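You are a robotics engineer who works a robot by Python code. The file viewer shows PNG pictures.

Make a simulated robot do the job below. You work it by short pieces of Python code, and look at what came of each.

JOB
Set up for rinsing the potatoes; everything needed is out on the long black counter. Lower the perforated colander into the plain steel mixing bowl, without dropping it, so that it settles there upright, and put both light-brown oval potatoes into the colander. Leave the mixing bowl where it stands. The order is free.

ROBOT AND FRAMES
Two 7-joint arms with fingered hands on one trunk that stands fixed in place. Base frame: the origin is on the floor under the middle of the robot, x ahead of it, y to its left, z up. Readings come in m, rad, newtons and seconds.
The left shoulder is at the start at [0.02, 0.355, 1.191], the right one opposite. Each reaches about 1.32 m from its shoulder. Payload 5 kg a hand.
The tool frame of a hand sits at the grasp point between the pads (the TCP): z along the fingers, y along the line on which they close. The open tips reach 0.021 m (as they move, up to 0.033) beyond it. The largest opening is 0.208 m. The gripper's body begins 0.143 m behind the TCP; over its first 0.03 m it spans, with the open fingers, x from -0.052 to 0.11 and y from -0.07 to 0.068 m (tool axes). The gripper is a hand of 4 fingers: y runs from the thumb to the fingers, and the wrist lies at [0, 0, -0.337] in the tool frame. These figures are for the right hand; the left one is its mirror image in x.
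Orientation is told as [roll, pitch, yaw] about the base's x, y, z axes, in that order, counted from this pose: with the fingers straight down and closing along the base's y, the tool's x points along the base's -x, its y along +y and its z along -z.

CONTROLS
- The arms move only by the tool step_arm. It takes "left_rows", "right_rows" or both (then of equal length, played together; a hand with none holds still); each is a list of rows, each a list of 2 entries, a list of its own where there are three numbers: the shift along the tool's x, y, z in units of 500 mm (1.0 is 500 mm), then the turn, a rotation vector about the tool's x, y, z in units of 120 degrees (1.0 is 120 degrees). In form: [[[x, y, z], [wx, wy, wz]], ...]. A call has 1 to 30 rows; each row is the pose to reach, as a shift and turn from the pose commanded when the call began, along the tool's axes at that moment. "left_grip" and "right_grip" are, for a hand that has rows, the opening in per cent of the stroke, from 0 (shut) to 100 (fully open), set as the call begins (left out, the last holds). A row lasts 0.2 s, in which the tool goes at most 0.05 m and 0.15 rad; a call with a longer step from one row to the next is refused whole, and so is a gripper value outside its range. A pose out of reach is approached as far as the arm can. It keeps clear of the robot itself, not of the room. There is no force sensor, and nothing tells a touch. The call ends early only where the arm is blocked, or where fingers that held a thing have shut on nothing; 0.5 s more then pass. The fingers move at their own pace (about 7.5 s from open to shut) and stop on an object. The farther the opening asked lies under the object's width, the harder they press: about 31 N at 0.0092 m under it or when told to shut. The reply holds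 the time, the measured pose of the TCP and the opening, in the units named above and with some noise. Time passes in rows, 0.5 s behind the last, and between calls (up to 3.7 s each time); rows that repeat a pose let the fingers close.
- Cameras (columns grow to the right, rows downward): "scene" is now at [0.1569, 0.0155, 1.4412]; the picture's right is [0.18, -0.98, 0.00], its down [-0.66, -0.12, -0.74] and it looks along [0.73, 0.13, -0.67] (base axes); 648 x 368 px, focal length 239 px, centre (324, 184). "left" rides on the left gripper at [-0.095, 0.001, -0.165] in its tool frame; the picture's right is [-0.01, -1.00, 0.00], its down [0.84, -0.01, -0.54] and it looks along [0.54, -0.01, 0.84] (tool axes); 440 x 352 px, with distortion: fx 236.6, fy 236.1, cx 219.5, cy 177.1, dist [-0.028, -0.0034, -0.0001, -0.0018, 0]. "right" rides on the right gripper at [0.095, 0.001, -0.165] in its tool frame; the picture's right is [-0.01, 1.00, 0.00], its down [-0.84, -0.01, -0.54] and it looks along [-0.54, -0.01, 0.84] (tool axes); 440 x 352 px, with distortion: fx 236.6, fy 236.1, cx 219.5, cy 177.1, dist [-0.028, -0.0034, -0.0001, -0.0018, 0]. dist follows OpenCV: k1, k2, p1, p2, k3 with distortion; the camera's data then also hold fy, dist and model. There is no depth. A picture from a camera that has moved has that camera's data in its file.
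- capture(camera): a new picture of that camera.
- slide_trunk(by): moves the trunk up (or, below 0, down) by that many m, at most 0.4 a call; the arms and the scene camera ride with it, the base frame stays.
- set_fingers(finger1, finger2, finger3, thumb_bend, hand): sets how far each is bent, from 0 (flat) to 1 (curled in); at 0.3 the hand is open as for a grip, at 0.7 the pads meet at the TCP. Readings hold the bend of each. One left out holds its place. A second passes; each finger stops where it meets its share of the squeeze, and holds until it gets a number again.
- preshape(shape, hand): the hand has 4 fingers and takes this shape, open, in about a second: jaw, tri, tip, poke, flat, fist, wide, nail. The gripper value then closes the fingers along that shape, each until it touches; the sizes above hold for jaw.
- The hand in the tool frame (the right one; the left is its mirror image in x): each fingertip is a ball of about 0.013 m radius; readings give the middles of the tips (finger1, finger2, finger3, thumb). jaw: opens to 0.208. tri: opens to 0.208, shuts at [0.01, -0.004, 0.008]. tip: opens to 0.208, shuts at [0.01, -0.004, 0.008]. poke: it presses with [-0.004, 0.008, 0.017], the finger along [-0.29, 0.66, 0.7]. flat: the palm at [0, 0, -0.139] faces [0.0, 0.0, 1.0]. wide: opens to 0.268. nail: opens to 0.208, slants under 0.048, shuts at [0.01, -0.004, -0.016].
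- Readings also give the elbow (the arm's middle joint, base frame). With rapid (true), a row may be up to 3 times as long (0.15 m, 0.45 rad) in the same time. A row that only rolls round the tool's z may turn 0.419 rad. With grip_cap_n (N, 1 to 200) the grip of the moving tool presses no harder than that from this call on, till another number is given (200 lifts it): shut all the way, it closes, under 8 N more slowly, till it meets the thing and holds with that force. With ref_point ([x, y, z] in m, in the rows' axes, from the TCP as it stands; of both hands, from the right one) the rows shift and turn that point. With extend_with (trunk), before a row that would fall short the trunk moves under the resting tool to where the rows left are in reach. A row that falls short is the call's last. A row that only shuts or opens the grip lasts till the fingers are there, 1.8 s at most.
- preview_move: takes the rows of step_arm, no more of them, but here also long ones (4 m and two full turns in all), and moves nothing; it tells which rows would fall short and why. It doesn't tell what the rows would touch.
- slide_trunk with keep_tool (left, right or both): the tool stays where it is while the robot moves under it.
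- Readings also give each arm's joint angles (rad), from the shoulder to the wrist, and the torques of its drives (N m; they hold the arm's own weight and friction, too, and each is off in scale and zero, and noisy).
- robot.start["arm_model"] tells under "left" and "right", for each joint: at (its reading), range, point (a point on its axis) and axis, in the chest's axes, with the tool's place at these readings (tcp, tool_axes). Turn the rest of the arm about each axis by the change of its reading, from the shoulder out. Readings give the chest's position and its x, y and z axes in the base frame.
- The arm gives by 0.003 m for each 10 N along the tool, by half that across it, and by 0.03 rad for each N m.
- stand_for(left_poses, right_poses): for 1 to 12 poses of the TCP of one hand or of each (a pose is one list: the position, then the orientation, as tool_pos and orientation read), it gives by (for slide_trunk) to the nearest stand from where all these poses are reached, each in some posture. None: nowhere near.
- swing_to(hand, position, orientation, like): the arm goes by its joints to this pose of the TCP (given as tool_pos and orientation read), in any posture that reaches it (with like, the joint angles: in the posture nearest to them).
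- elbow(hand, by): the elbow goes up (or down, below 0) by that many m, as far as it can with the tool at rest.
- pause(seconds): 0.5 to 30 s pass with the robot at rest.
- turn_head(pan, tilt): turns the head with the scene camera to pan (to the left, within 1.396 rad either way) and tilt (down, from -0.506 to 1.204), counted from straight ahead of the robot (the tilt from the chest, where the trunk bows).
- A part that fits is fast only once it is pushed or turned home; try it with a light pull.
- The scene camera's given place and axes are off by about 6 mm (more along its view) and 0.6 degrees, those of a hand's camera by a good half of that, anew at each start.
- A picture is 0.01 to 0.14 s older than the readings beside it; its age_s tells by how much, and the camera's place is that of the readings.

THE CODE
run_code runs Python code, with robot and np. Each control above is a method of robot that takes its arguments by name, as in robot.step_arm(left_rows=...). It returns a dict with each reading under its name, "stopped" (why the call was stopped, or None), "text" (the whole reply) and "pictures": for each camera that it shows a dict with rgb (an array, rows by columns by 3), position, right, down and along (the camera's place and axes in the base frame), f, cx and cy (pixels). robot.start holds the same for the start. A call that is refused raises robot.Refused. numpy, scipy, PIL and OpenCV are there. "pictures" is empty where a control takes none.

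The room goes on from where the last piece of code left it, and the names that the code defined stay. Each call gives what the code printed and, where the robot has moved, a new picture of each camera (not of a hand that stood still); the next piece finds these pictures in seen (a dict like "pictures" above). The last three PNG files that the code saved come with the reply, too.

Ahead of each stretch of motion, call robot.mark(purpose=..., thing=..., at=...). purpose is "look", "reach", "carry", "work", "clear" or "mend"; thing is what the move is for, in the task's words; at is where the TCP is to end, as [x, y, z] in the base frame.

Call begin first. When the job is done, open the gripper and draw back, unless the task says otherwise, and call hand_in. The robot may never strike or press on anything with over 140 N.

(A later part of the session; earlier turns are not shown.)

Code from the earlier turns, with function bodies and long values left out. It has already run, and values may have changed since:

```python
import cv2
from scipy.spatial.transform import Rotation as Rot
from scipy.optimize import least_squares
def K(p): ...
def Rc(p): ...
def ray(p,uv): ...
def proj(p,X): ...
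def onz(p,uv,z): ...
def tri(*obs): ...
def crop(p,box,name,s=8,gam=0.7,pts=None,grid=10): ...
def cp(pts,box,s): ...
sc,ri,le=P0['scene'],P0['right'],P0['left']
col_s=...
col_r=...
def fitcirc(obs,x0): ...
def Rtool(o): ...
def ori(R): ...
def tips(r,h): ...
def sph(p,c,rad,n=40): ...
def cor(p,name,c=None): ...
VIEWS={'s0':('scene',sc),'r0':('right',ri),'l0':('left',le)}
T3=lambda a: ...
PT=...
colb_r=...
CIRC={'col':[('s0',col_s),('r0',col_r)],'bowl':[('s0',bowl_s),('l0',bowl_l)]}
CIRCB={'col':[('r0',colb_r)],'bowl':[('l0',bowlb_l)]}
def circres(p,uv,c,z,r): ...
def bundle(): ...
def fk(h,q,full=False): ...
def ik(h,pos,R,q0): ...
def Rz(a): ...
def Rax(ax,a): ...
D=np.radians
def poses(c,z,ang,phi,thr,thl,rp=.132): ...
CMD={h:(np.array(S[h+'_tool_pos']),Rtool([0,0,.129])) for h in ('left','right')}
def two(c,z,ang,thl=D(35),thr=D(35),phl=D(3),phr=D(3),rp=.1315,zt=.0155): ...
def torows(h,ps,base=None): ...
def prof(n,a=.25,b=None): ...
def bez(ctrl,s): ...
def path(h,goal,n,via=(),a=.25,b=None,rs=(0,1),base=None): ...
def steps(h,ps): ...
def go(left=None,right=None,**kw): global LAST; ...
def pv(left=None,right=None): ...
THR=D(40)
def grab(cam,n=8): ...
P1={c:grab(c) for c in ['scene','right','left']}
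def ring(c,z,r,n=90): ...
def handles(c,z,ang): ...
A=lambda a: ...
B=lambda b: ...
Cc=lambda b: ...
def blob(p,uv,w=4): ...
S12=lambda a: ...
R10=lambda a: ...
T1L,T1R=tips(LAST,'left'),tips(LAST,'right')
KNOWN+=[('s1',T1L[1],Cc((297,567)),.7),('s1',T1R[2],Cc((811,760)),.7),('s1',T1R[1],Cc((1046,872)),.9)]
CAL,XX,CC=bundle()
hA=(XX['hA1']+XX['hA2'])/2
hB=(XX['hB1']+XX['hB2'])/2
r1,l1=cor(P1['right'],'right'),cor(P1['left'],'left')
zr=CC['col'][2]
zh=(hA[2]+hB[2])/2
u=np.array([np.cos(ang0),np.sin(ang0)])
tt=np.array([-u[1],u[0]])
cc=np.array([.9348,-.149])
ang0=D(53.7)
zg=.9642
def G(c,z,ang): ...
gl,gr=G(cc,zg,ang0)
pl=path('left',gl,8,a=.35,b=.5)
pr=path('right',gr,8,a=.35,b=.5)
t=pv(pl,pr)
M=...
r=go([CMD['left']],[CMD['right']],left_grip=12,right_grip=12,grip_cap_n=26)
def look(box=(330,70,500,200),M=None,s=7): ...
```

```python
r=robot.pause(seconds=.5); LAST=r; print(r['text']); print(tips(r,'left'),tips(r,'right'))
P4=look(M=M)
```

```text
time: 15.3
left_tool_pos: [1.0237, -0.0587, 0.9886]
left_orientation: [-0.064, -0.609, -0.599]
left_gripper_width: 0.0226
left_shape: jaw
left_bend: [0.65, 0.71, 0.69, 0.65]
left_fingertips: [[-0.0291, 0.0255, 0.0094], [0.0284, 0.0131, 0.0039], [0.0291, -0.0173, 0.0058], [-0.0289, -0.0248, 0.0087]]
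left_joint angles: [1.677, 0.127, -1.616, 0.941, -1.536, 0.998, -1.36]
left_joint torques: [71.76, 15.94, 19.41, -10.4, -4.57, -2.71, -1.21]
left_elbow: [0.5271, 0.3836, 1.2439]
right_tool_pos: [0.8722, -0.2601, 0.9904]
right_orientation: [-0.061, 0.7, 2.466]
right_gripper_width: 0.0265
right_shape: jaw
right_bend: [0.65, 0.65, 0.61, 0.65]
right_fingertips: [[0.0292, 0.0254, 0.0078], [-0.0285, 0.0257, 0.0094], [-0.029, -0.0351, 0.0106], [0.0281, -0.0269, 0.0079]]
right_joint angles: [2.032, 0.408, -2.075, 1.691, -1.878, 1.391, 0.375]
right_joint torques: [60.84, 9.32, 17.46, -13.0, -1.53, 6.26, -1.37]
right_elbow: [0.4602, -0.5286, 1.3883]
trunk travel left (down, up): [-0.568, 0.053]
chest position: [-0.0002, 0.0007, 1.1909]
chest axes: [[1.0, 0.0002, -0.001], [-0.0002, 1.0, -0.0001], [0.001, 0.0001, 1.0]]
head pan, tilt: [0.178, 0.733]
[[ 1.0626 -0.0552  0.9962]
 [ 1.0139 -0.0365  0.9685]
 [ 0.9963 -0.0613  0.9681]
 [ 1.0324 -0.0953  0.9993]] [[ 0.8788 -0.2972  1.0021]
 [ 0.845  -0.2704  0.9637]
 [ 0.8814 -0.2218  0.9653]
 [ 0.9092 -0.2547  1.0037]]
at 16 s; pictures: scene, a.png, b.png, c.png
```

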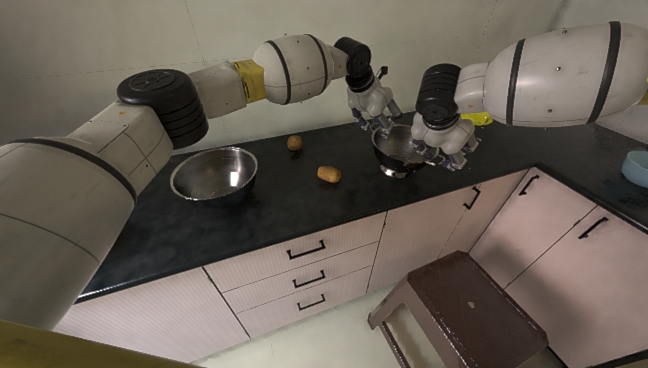

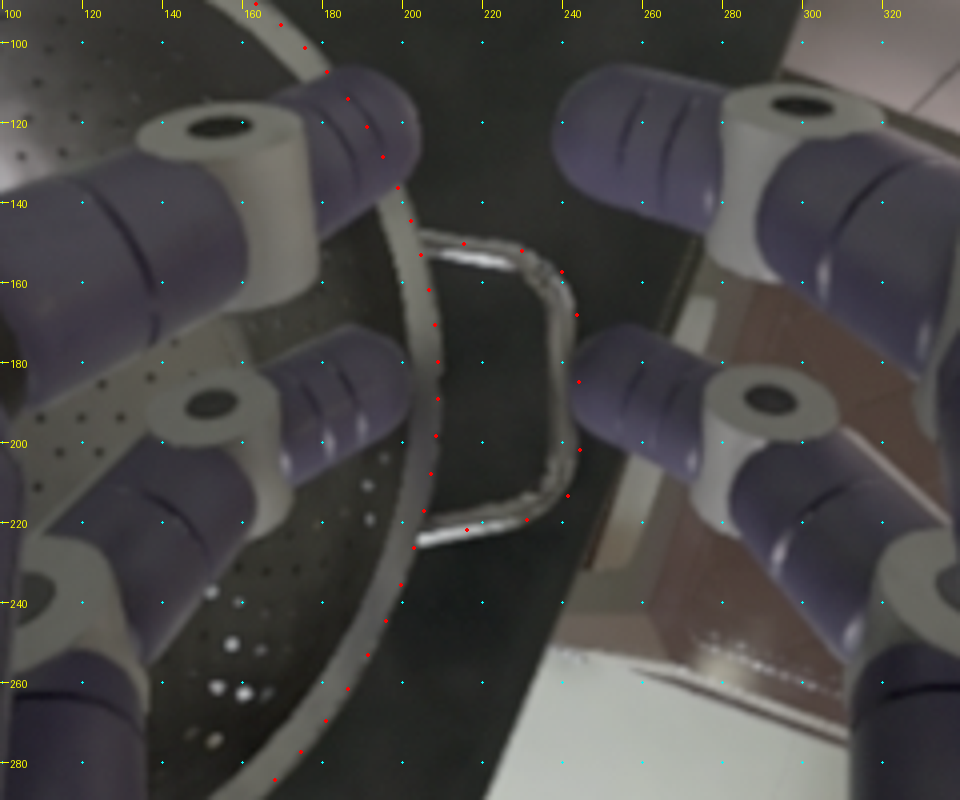

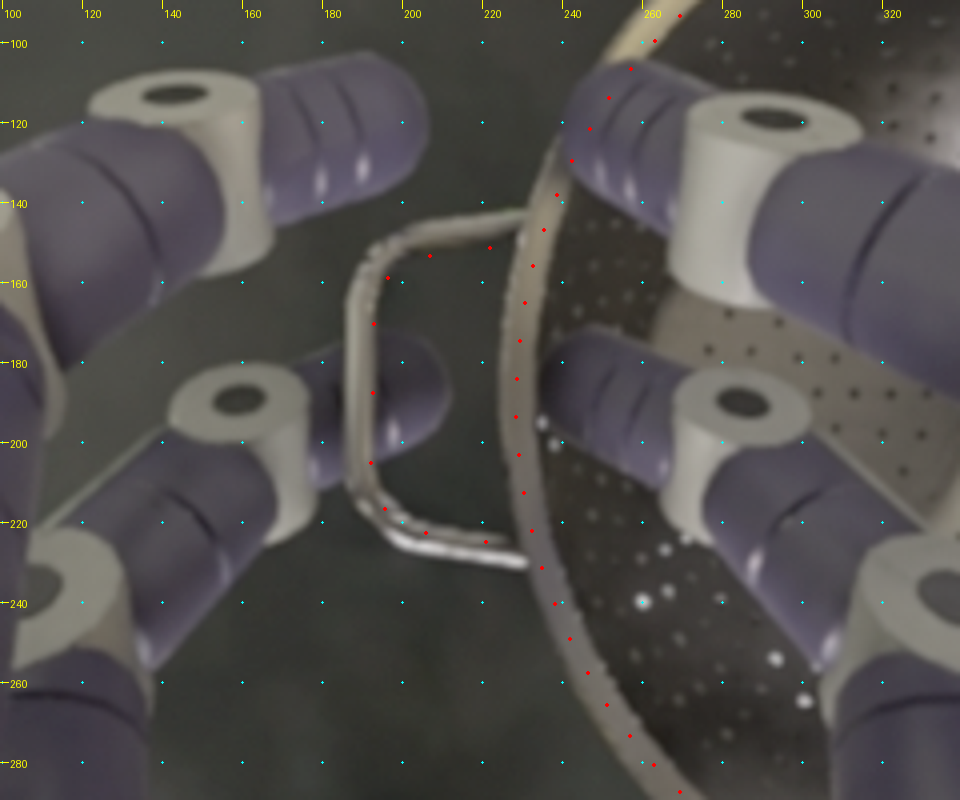

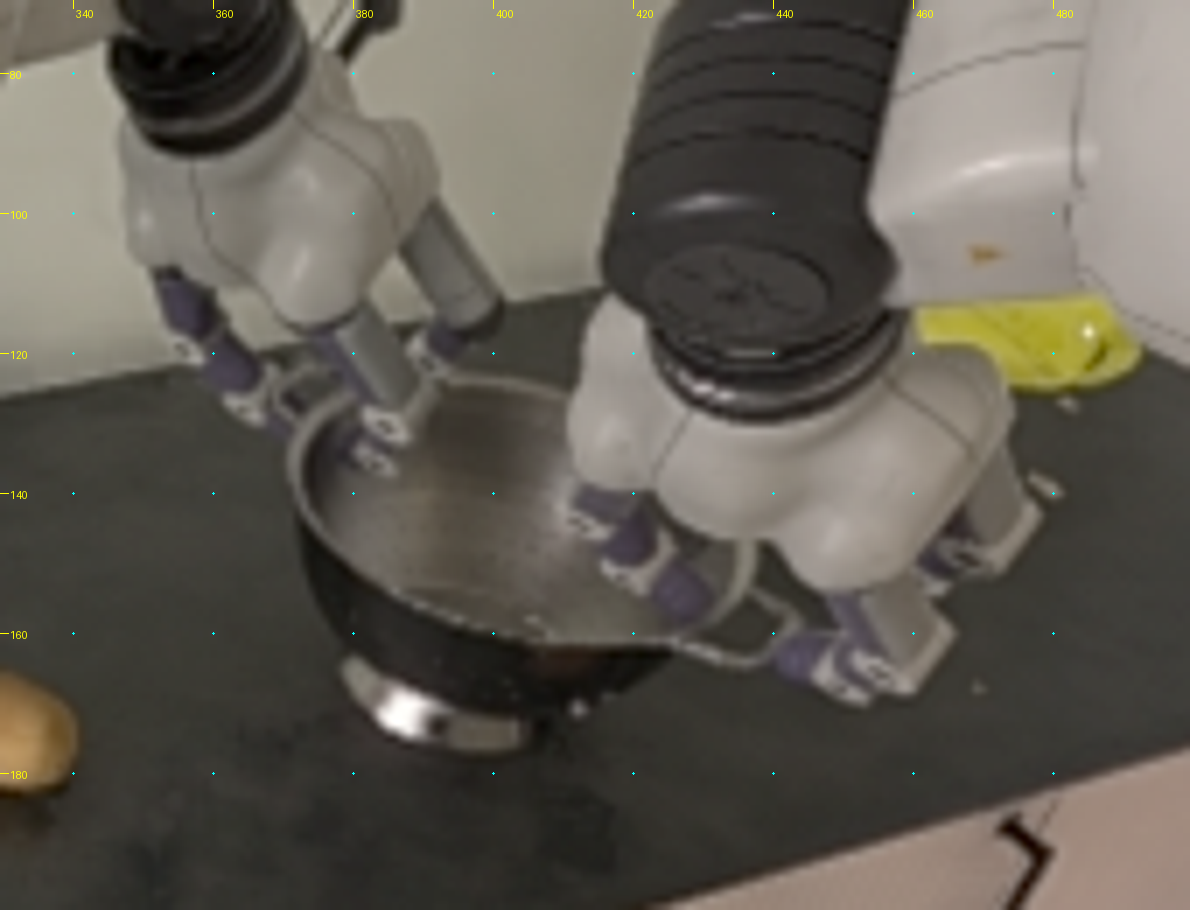

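```python
P5={c:grab(c,4) for c in ['scene','right','left']}
for c in P5:
    print(c,np.abs(cv2.GaussianBlur(P5[c]['rgb'],(5,5),0).astype(int)-cv2.GaussianBlur(P4[c]['rgb'],(5,5),0)).max(),P5[c]['position']-P4[c]['position'])
crop(P5['right'],(0,50,300,330),'a.png',5,grid=20)
crop(P5['left'],(140,30,440,330),'b.png',5,grid=20)
crop(P5['scene'],(350,100,470,190),'c.png',12,grid=20)
```

```text
scene 100 [ 0. -0.  0.]
right 5 [0. 0. 0.]
left 2 [0. 0. 0.]
at 16 s; pictures: a.png, b.png, c.png
```

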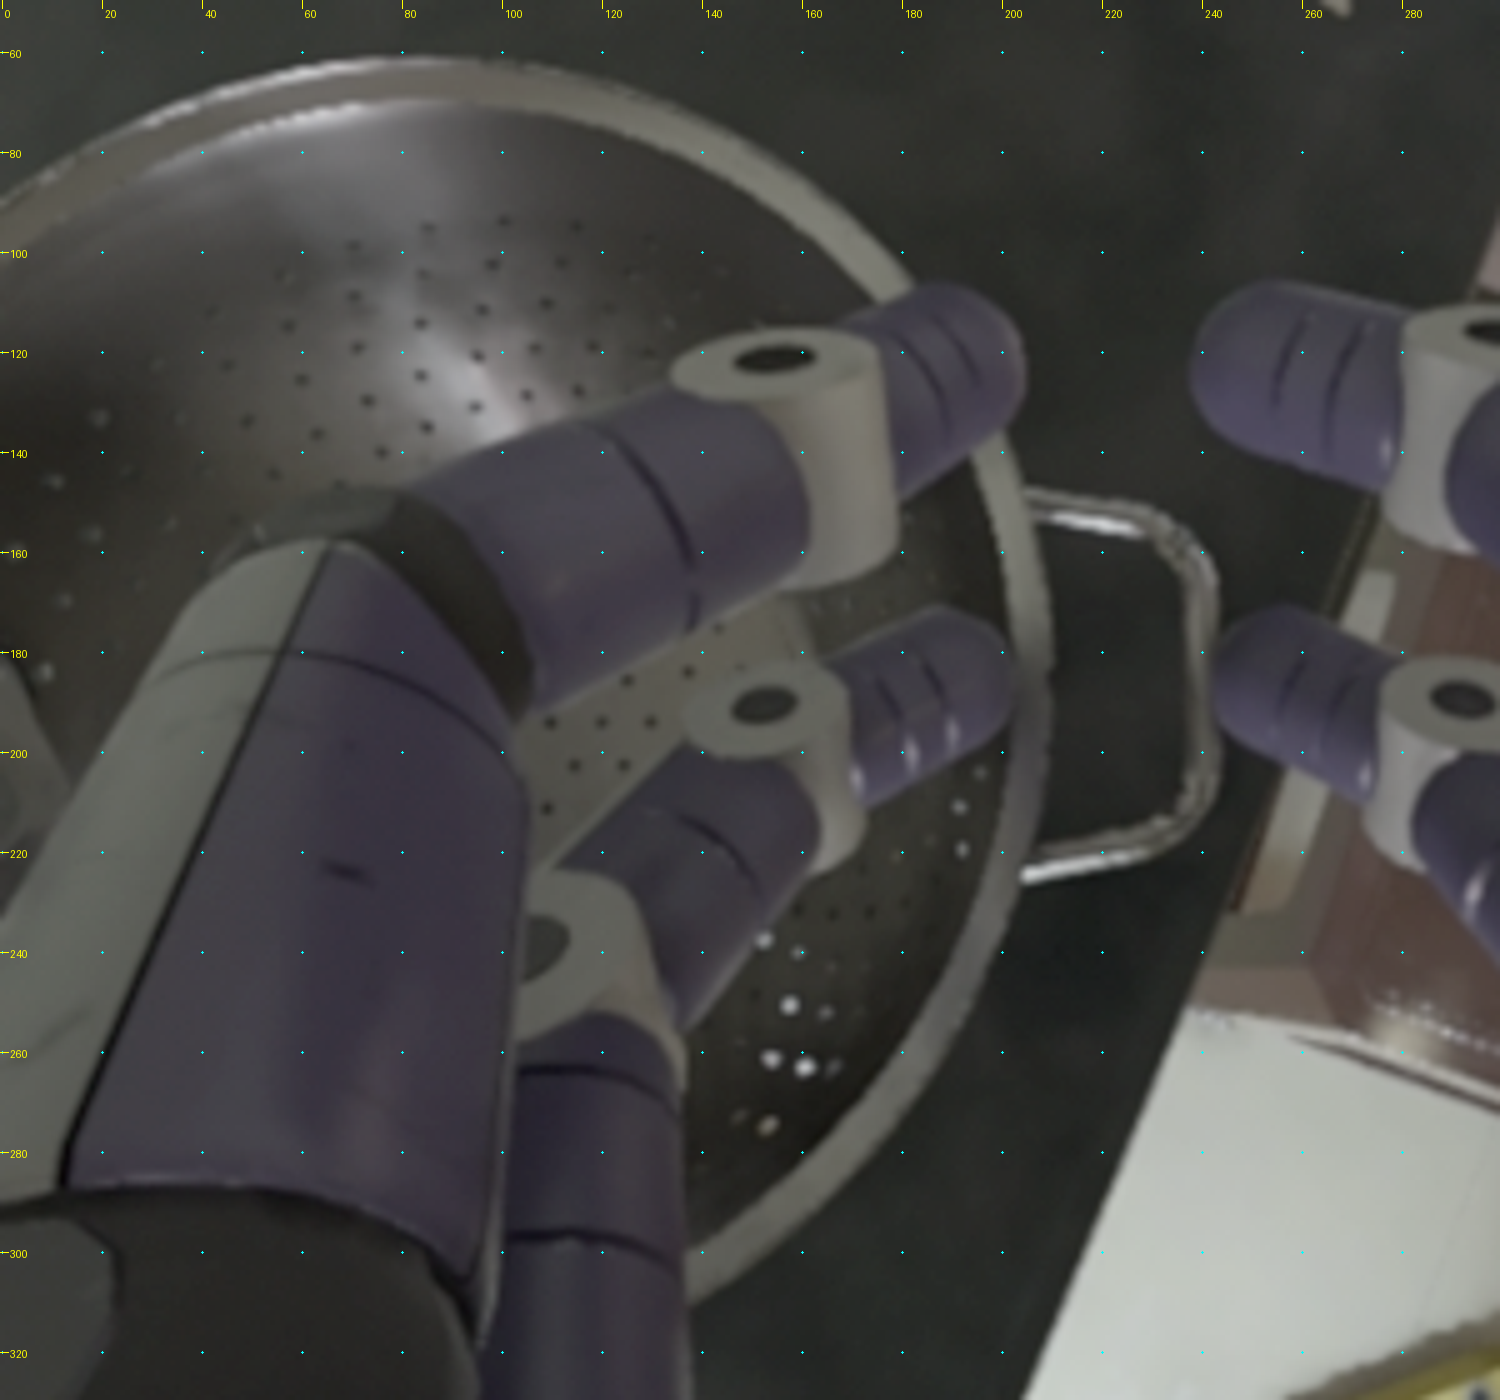

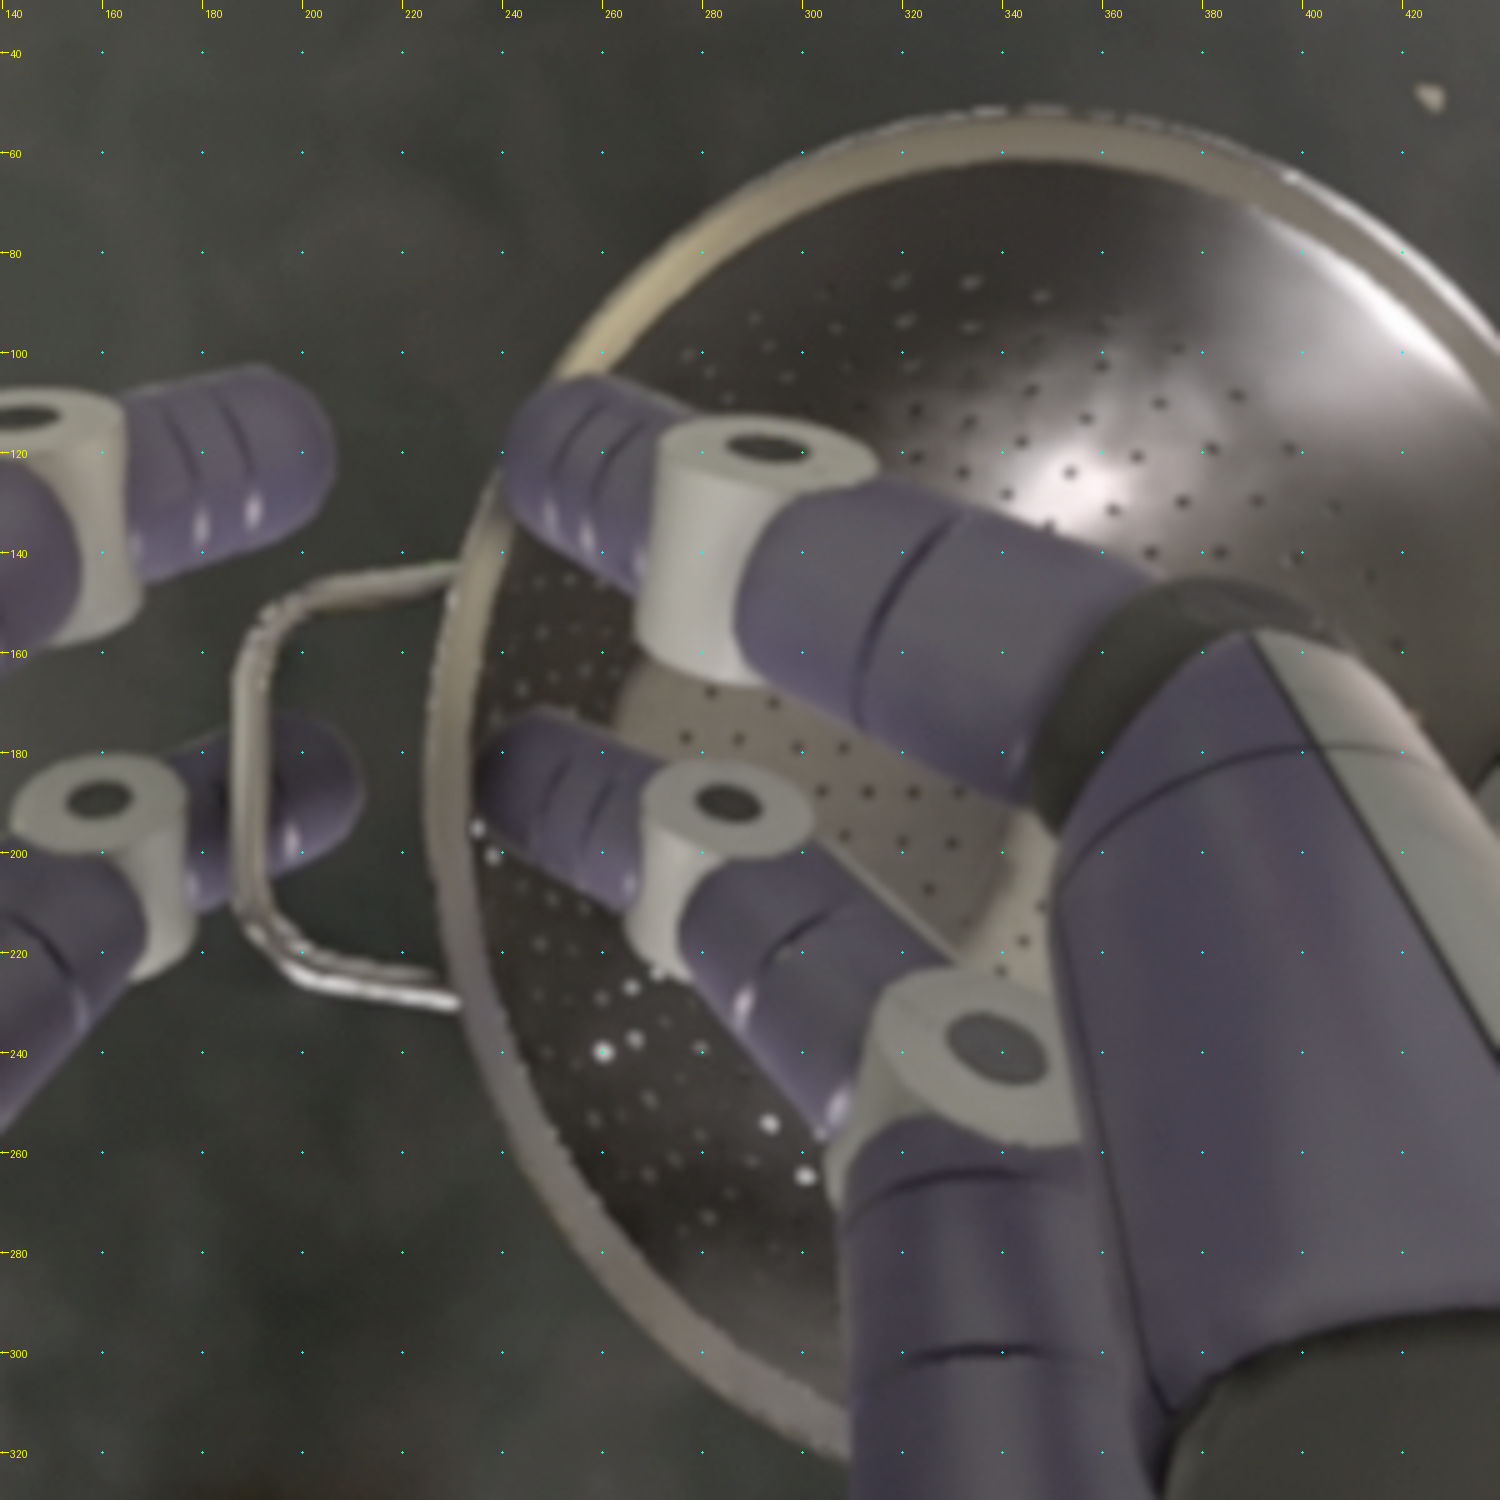

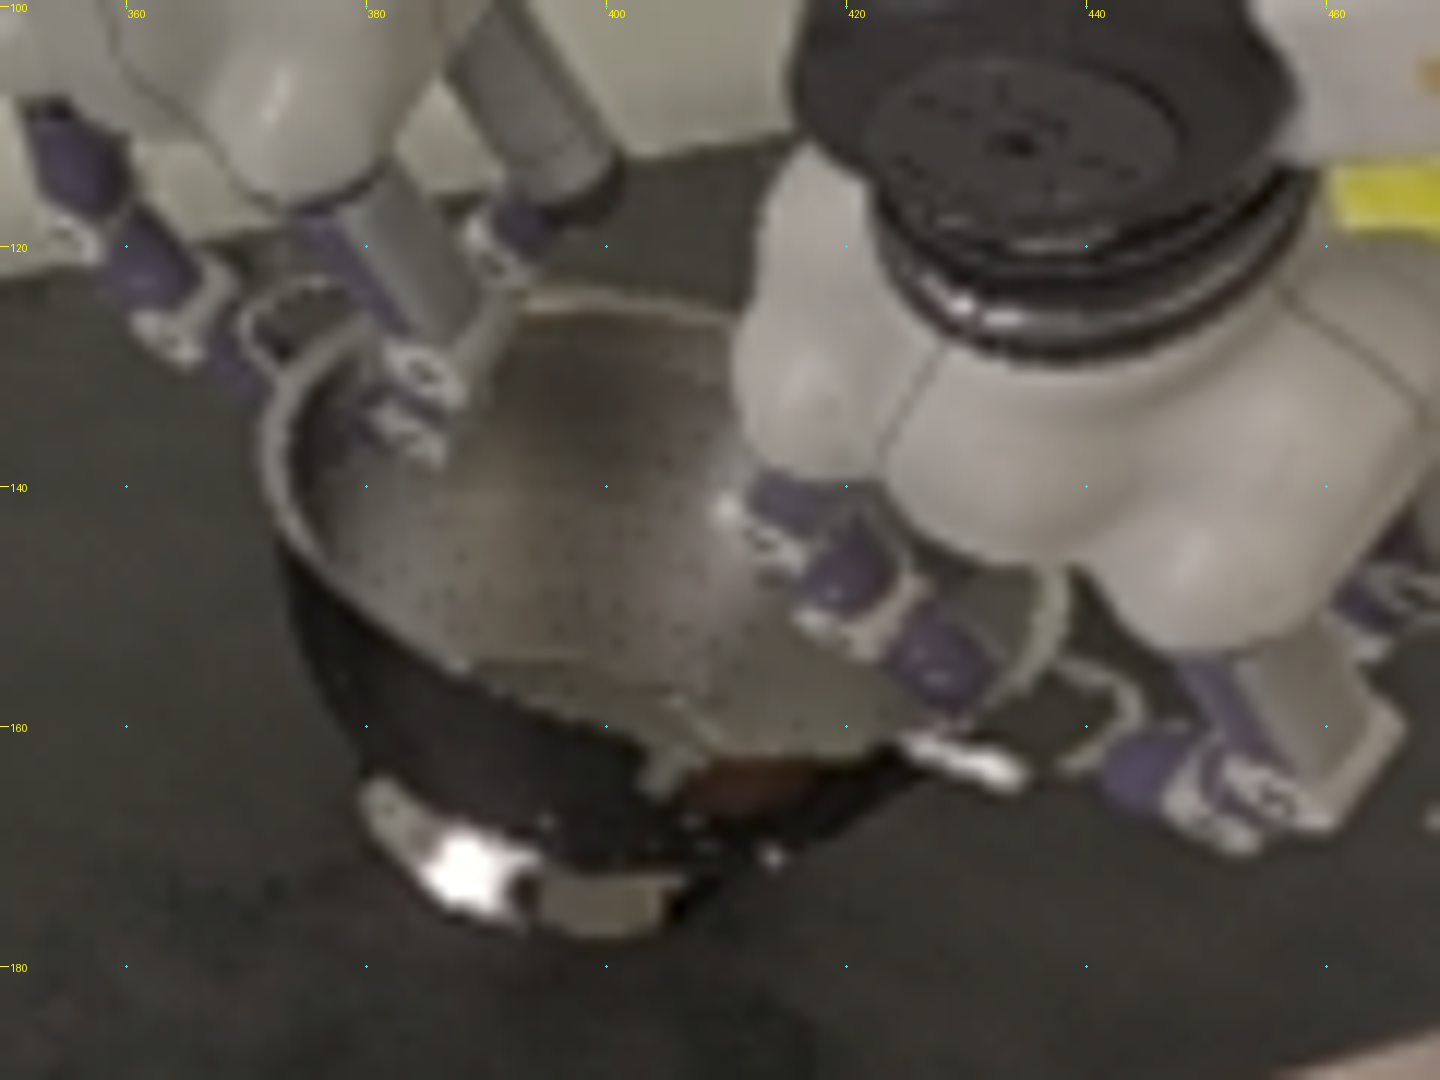

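```python
from scipy.spatial import cKDTree
def dense(q,n=30):
    q=np.array(q,float); return np.vstack([np.linspace(a,b,n,endpoint=False) for a,b in zip(q,q[1:])])
hq=[(.117,.0333),(.124,.0324),(.136,.0303),(.1425,.0275),(.1463,.023),(.148,.016),(.1482,0)]; hq=hq+[(a,-b) for a,b in hq[-2::-1]]
HM=dense([(a,b,-.0033) for a,b in hq]); HM=np.vstack([HM,HM*[-1,1,1]])
RM=ring((0,0),0,.1172,3000)
def colpose(x): return x[:3],Rz(x[5])@Rot.from_rotvec([x[3],x[4],0]).as_matrix()
def fitcol(obs,x0):
    def res(x):
        p,R=colpose(x); r=[]
        for cam,model,uv in obs:
            Q=proj(cam,model@R.T+p); _,i=cKDTree(Q).query(uv); i=np.clip(i,1,len(Q)-2); t=Q[i+1]-Q[i-1]; t/=np.linalg.norm(t,axis=1,keepdims=True); e=uv-Q[i]
            r.append(e[:,0]*t[:,1]-e[:,1]*t[:,0])
        return np.concatenate(r)
    o=least_squares(res,x0,loss='soft_l1',diff_step=None,x_scale=[.01,.01,.01,.1,.1,.1]); print('rms',np.sqrt(np.mean(o.fun**2)),o.x[:3],np.degrees(o.x[3:])); return o.x
r5,l5,s5=[cor(P5[c],c) for c in ('right','left','scene')]
A=lambda a:cp(a,(0,50),5); B=lambda a:cp(a,(140,30),5); Cc=lambda a:cp(a,(350,100),12)
x=fitcol([(r5,RM,A([(10,218),(160,135),(300,92),(430,79),(560,92),(700,140),(810,210),(885,283),(995,460),(1025,580),(1033,700),(1017,850),(960,1010),(860,1150),(720,1268)])),
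(r5,HM,A([(1050,503),(1130,518),(1200,620),(1202,740),(1130,855),(1050,868)])),
(l5,RM,B([(590,362),(680,268),(790,195),(910,148),(1040,135),(1180,153),(1300,203),(1400,275),(1490,362),(478,570),(452,700),(448,830),(478,1000),(560,1180),(680,1330),(830,1430)])),
(l5,HM,B([(420,578),(340,590),(251,700),(251,860),(340,980),(420,992)])),
(s5,RM,Cc([(275,450),(290,385),(335,345),(590,298),(700,310),(1055,610),(1025,675),(790,757),(460,665),(320,570),(285,515)]))],np.r_[cc,.975,0,0,ang0])
p,R=colpose(x); F=ring((0,0),-.1255,.061,36)@R.T+p
print('foot centre',F.mean(0),'lowest',F[F[:,2].argmin()],(F.mean(0)[:2]-cc)@u,(F.mean(0)[:2]-cc)@tt)
print((tips(LAST,'left')-p)@R,(tips(LAST,'right')-p)@R)
```

```text
rms 0.7388536507502425 [ 0.9364 -0.148   0.9783] [ 0.1255 -4.6526 53.3059]
foot centre [ 0.9423 -0.1397  0.8532] lowest [ 0.9059 -0.1884  0.8483] 0.011952086576247294 -0.0004218024315229843
[[ 0.1508 -0.0457  0.0058]
 [ 0.1345  0.0044 -0.0208]
 [ 0.1041  0.0038 -0.0187]
 [ 0.101  -0.0454  0.013 ]] [[-0.1517 -0.0429  0.0363]
 [-0.1535  0.0001 -0.0022]
 [-0.0928 -0.0001 -0.0055]
 [-0.0994 -0.0419  0.0337]]
at 16 s; pictures: none, as the robot has not moved
```

```python
u=np.array([np.cos(ang0),np.sin(ang0)]);tt=np.array([-u[1],u[0]])
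c1=cc+.011*u-.0008*tt; ang1=D(53.3); zc=.952
gl,gr=G(c1,zc,ang1)
pl=[CMD['left']]+path('left',gl,7,a=.5,b=.4); pr=[CMD['right']]+path('right',gr,7,a=.5,b=.4)
robot.mark(purpose='mend',thing='colander',at=list(map(float,gr[0])))
r=go(pl,pr,left_grip=24,right_grip=24)
M=np.vstack([ring(c1,.9725,.1172),handles(c1,.9692,ang1)])
P6=look(M=M)
```

```text
stopped: None t 18.5
left pos [1.0371, -0.045, 0.9762] err [0.0005 0.0007 0.001 ] rot err [-0.0024  0.0037  0.0063] w 0.0502
  bend [0.6, 0.61, 0.61, 0.6] tips [[-0.0287, 0.0374, 0.0098], [0.029, 0.0368, 0.0073], [0.0288, -0.0368, 0.0079], [-0.029, -0.0392, 0.0079]]
  q [1.667, 0.127, -1.623, 0.916, -1.546, 0.99, -1.386] tau [70.64, 2.98, 23.68, -4.87, -0.51, -3.26, -0.73]
right pos [0.8762, -0.2562, 0.9763] err [-0.0002  0.001  -0.0005] rot err [ 0.004  -0.0034 -0.0017] w 0.05
  bend [0.6, 0.6, 0.6, 0.6] tips [[0.0292, 0.0386, 0.0078], [-0.0294, 0.0385, 0.0095], [-0.0293, -0.0377, 0.0085], [0.0285, -0.0359, 0.0081]]
  q [2.011, 0.386, -2.079, 1.665, -1.878, 1.396, 0.377] tau [64.83, 1.66, 23.36, -14.7, -3.1, 1.17, -1.02]
at 18 s; pictures: scene, right, left, a.png, b.png, c.png
```

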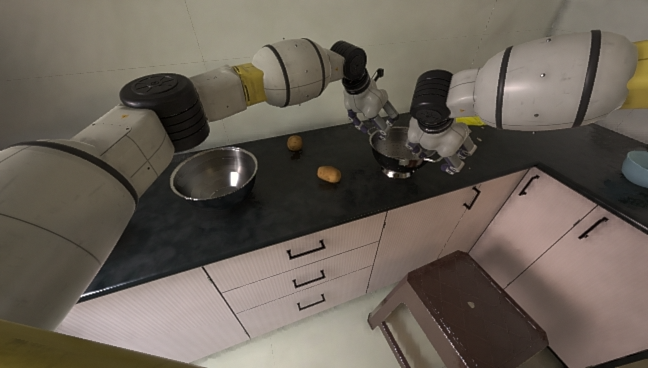

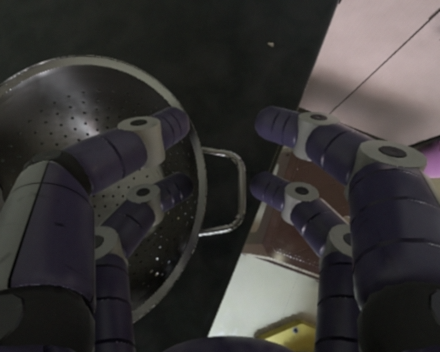

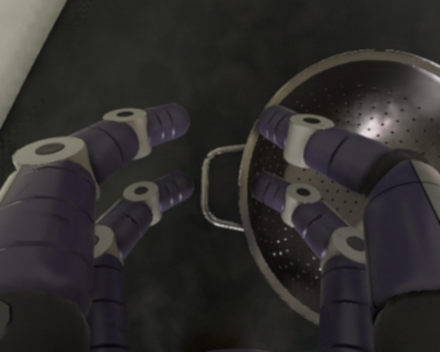

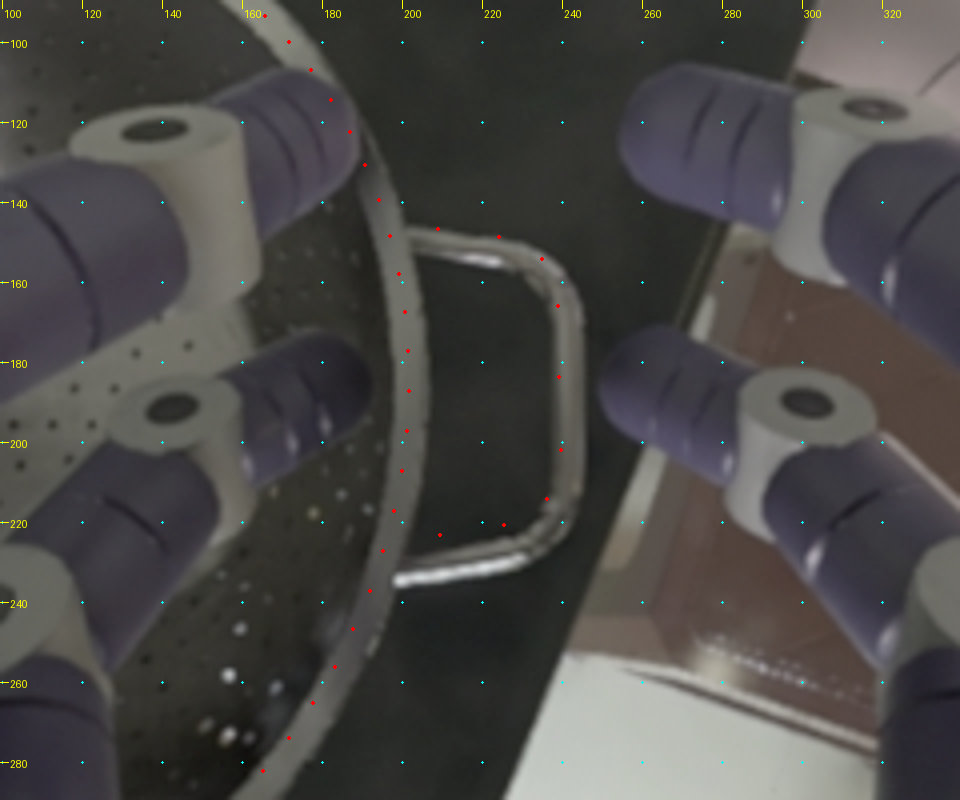

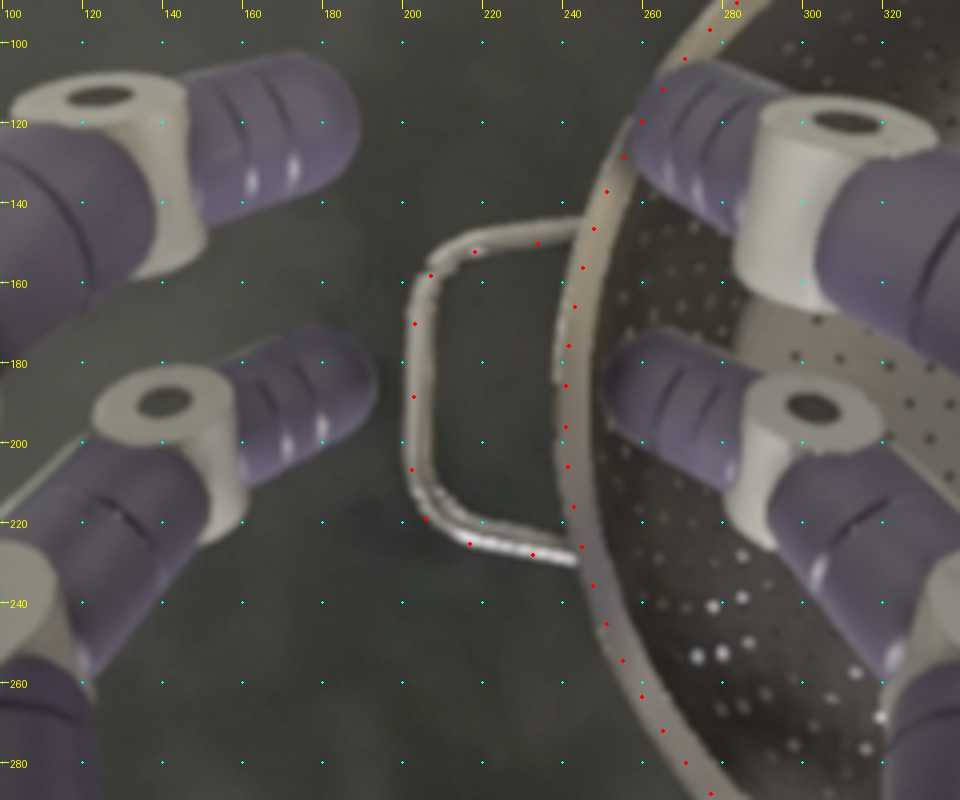

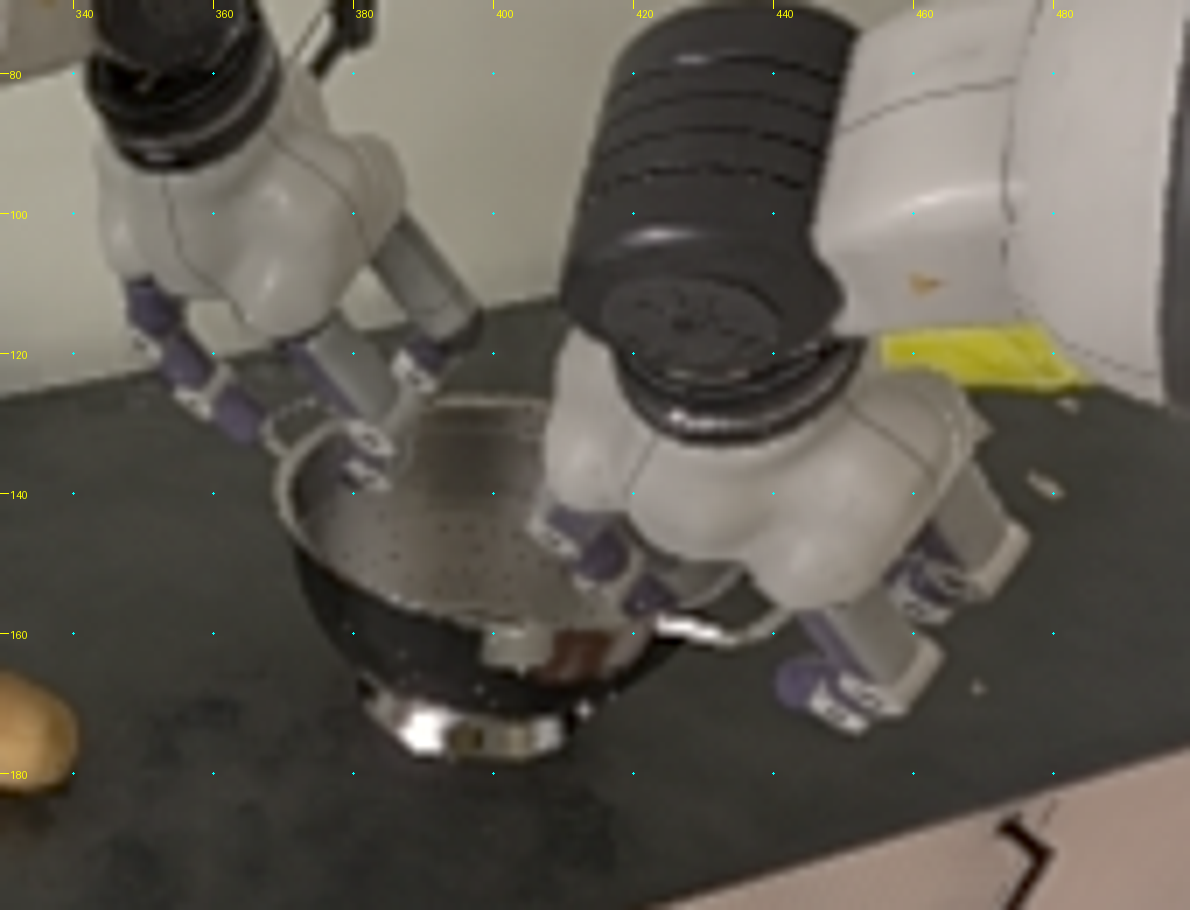

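```python
P7={c:grab(c,4) for c in ['scene','right','left']}
for c in P7:
    print(c,np.abs(cv2.GaussianBlur(P7[c]['rgb'],(5,5),0).astype(int)-cv2.GaussianBlur(P6[c]['rgb'],(5,5),0)).max(),P7[c]['position'],P7[c]['position']-P6[c]['position'])
def Mw(x):
    p,R=colpose(x); return np.vstack([RM[::25],HM[::15]])@R.T+p
M=Mw(np.r_[c1,.9725,0,0,ang1])
crop(P7['right'],(0,40,300,330),'a.png',5,grid=20,pts=proj(cor(P7['right'],'right'),M))
crop(P7['left'],(140,30,440,330),'b.png',5,grid=20,pts=proj(cor(P7['left'],'left'),M))
crop(P7['scene'],(350,100,470,190),'c.png',12,grid=20,pts=proj(cor(P7['scene'],'scene'),np.vstack([M,ring(c1,.847,.061,40)])))
```

```text
scene 2 [0.1568 0.0155 1.4417] [0. 0. 0.]
right 5 [ 0.8443 -0.2426  1.1644] [0. 0. 0.]
left 8 [ 1.0293 -0.0289  1.167 ] [0. 0. 0.]
at 18 s; pictures: a.png, b.png, c.png
```

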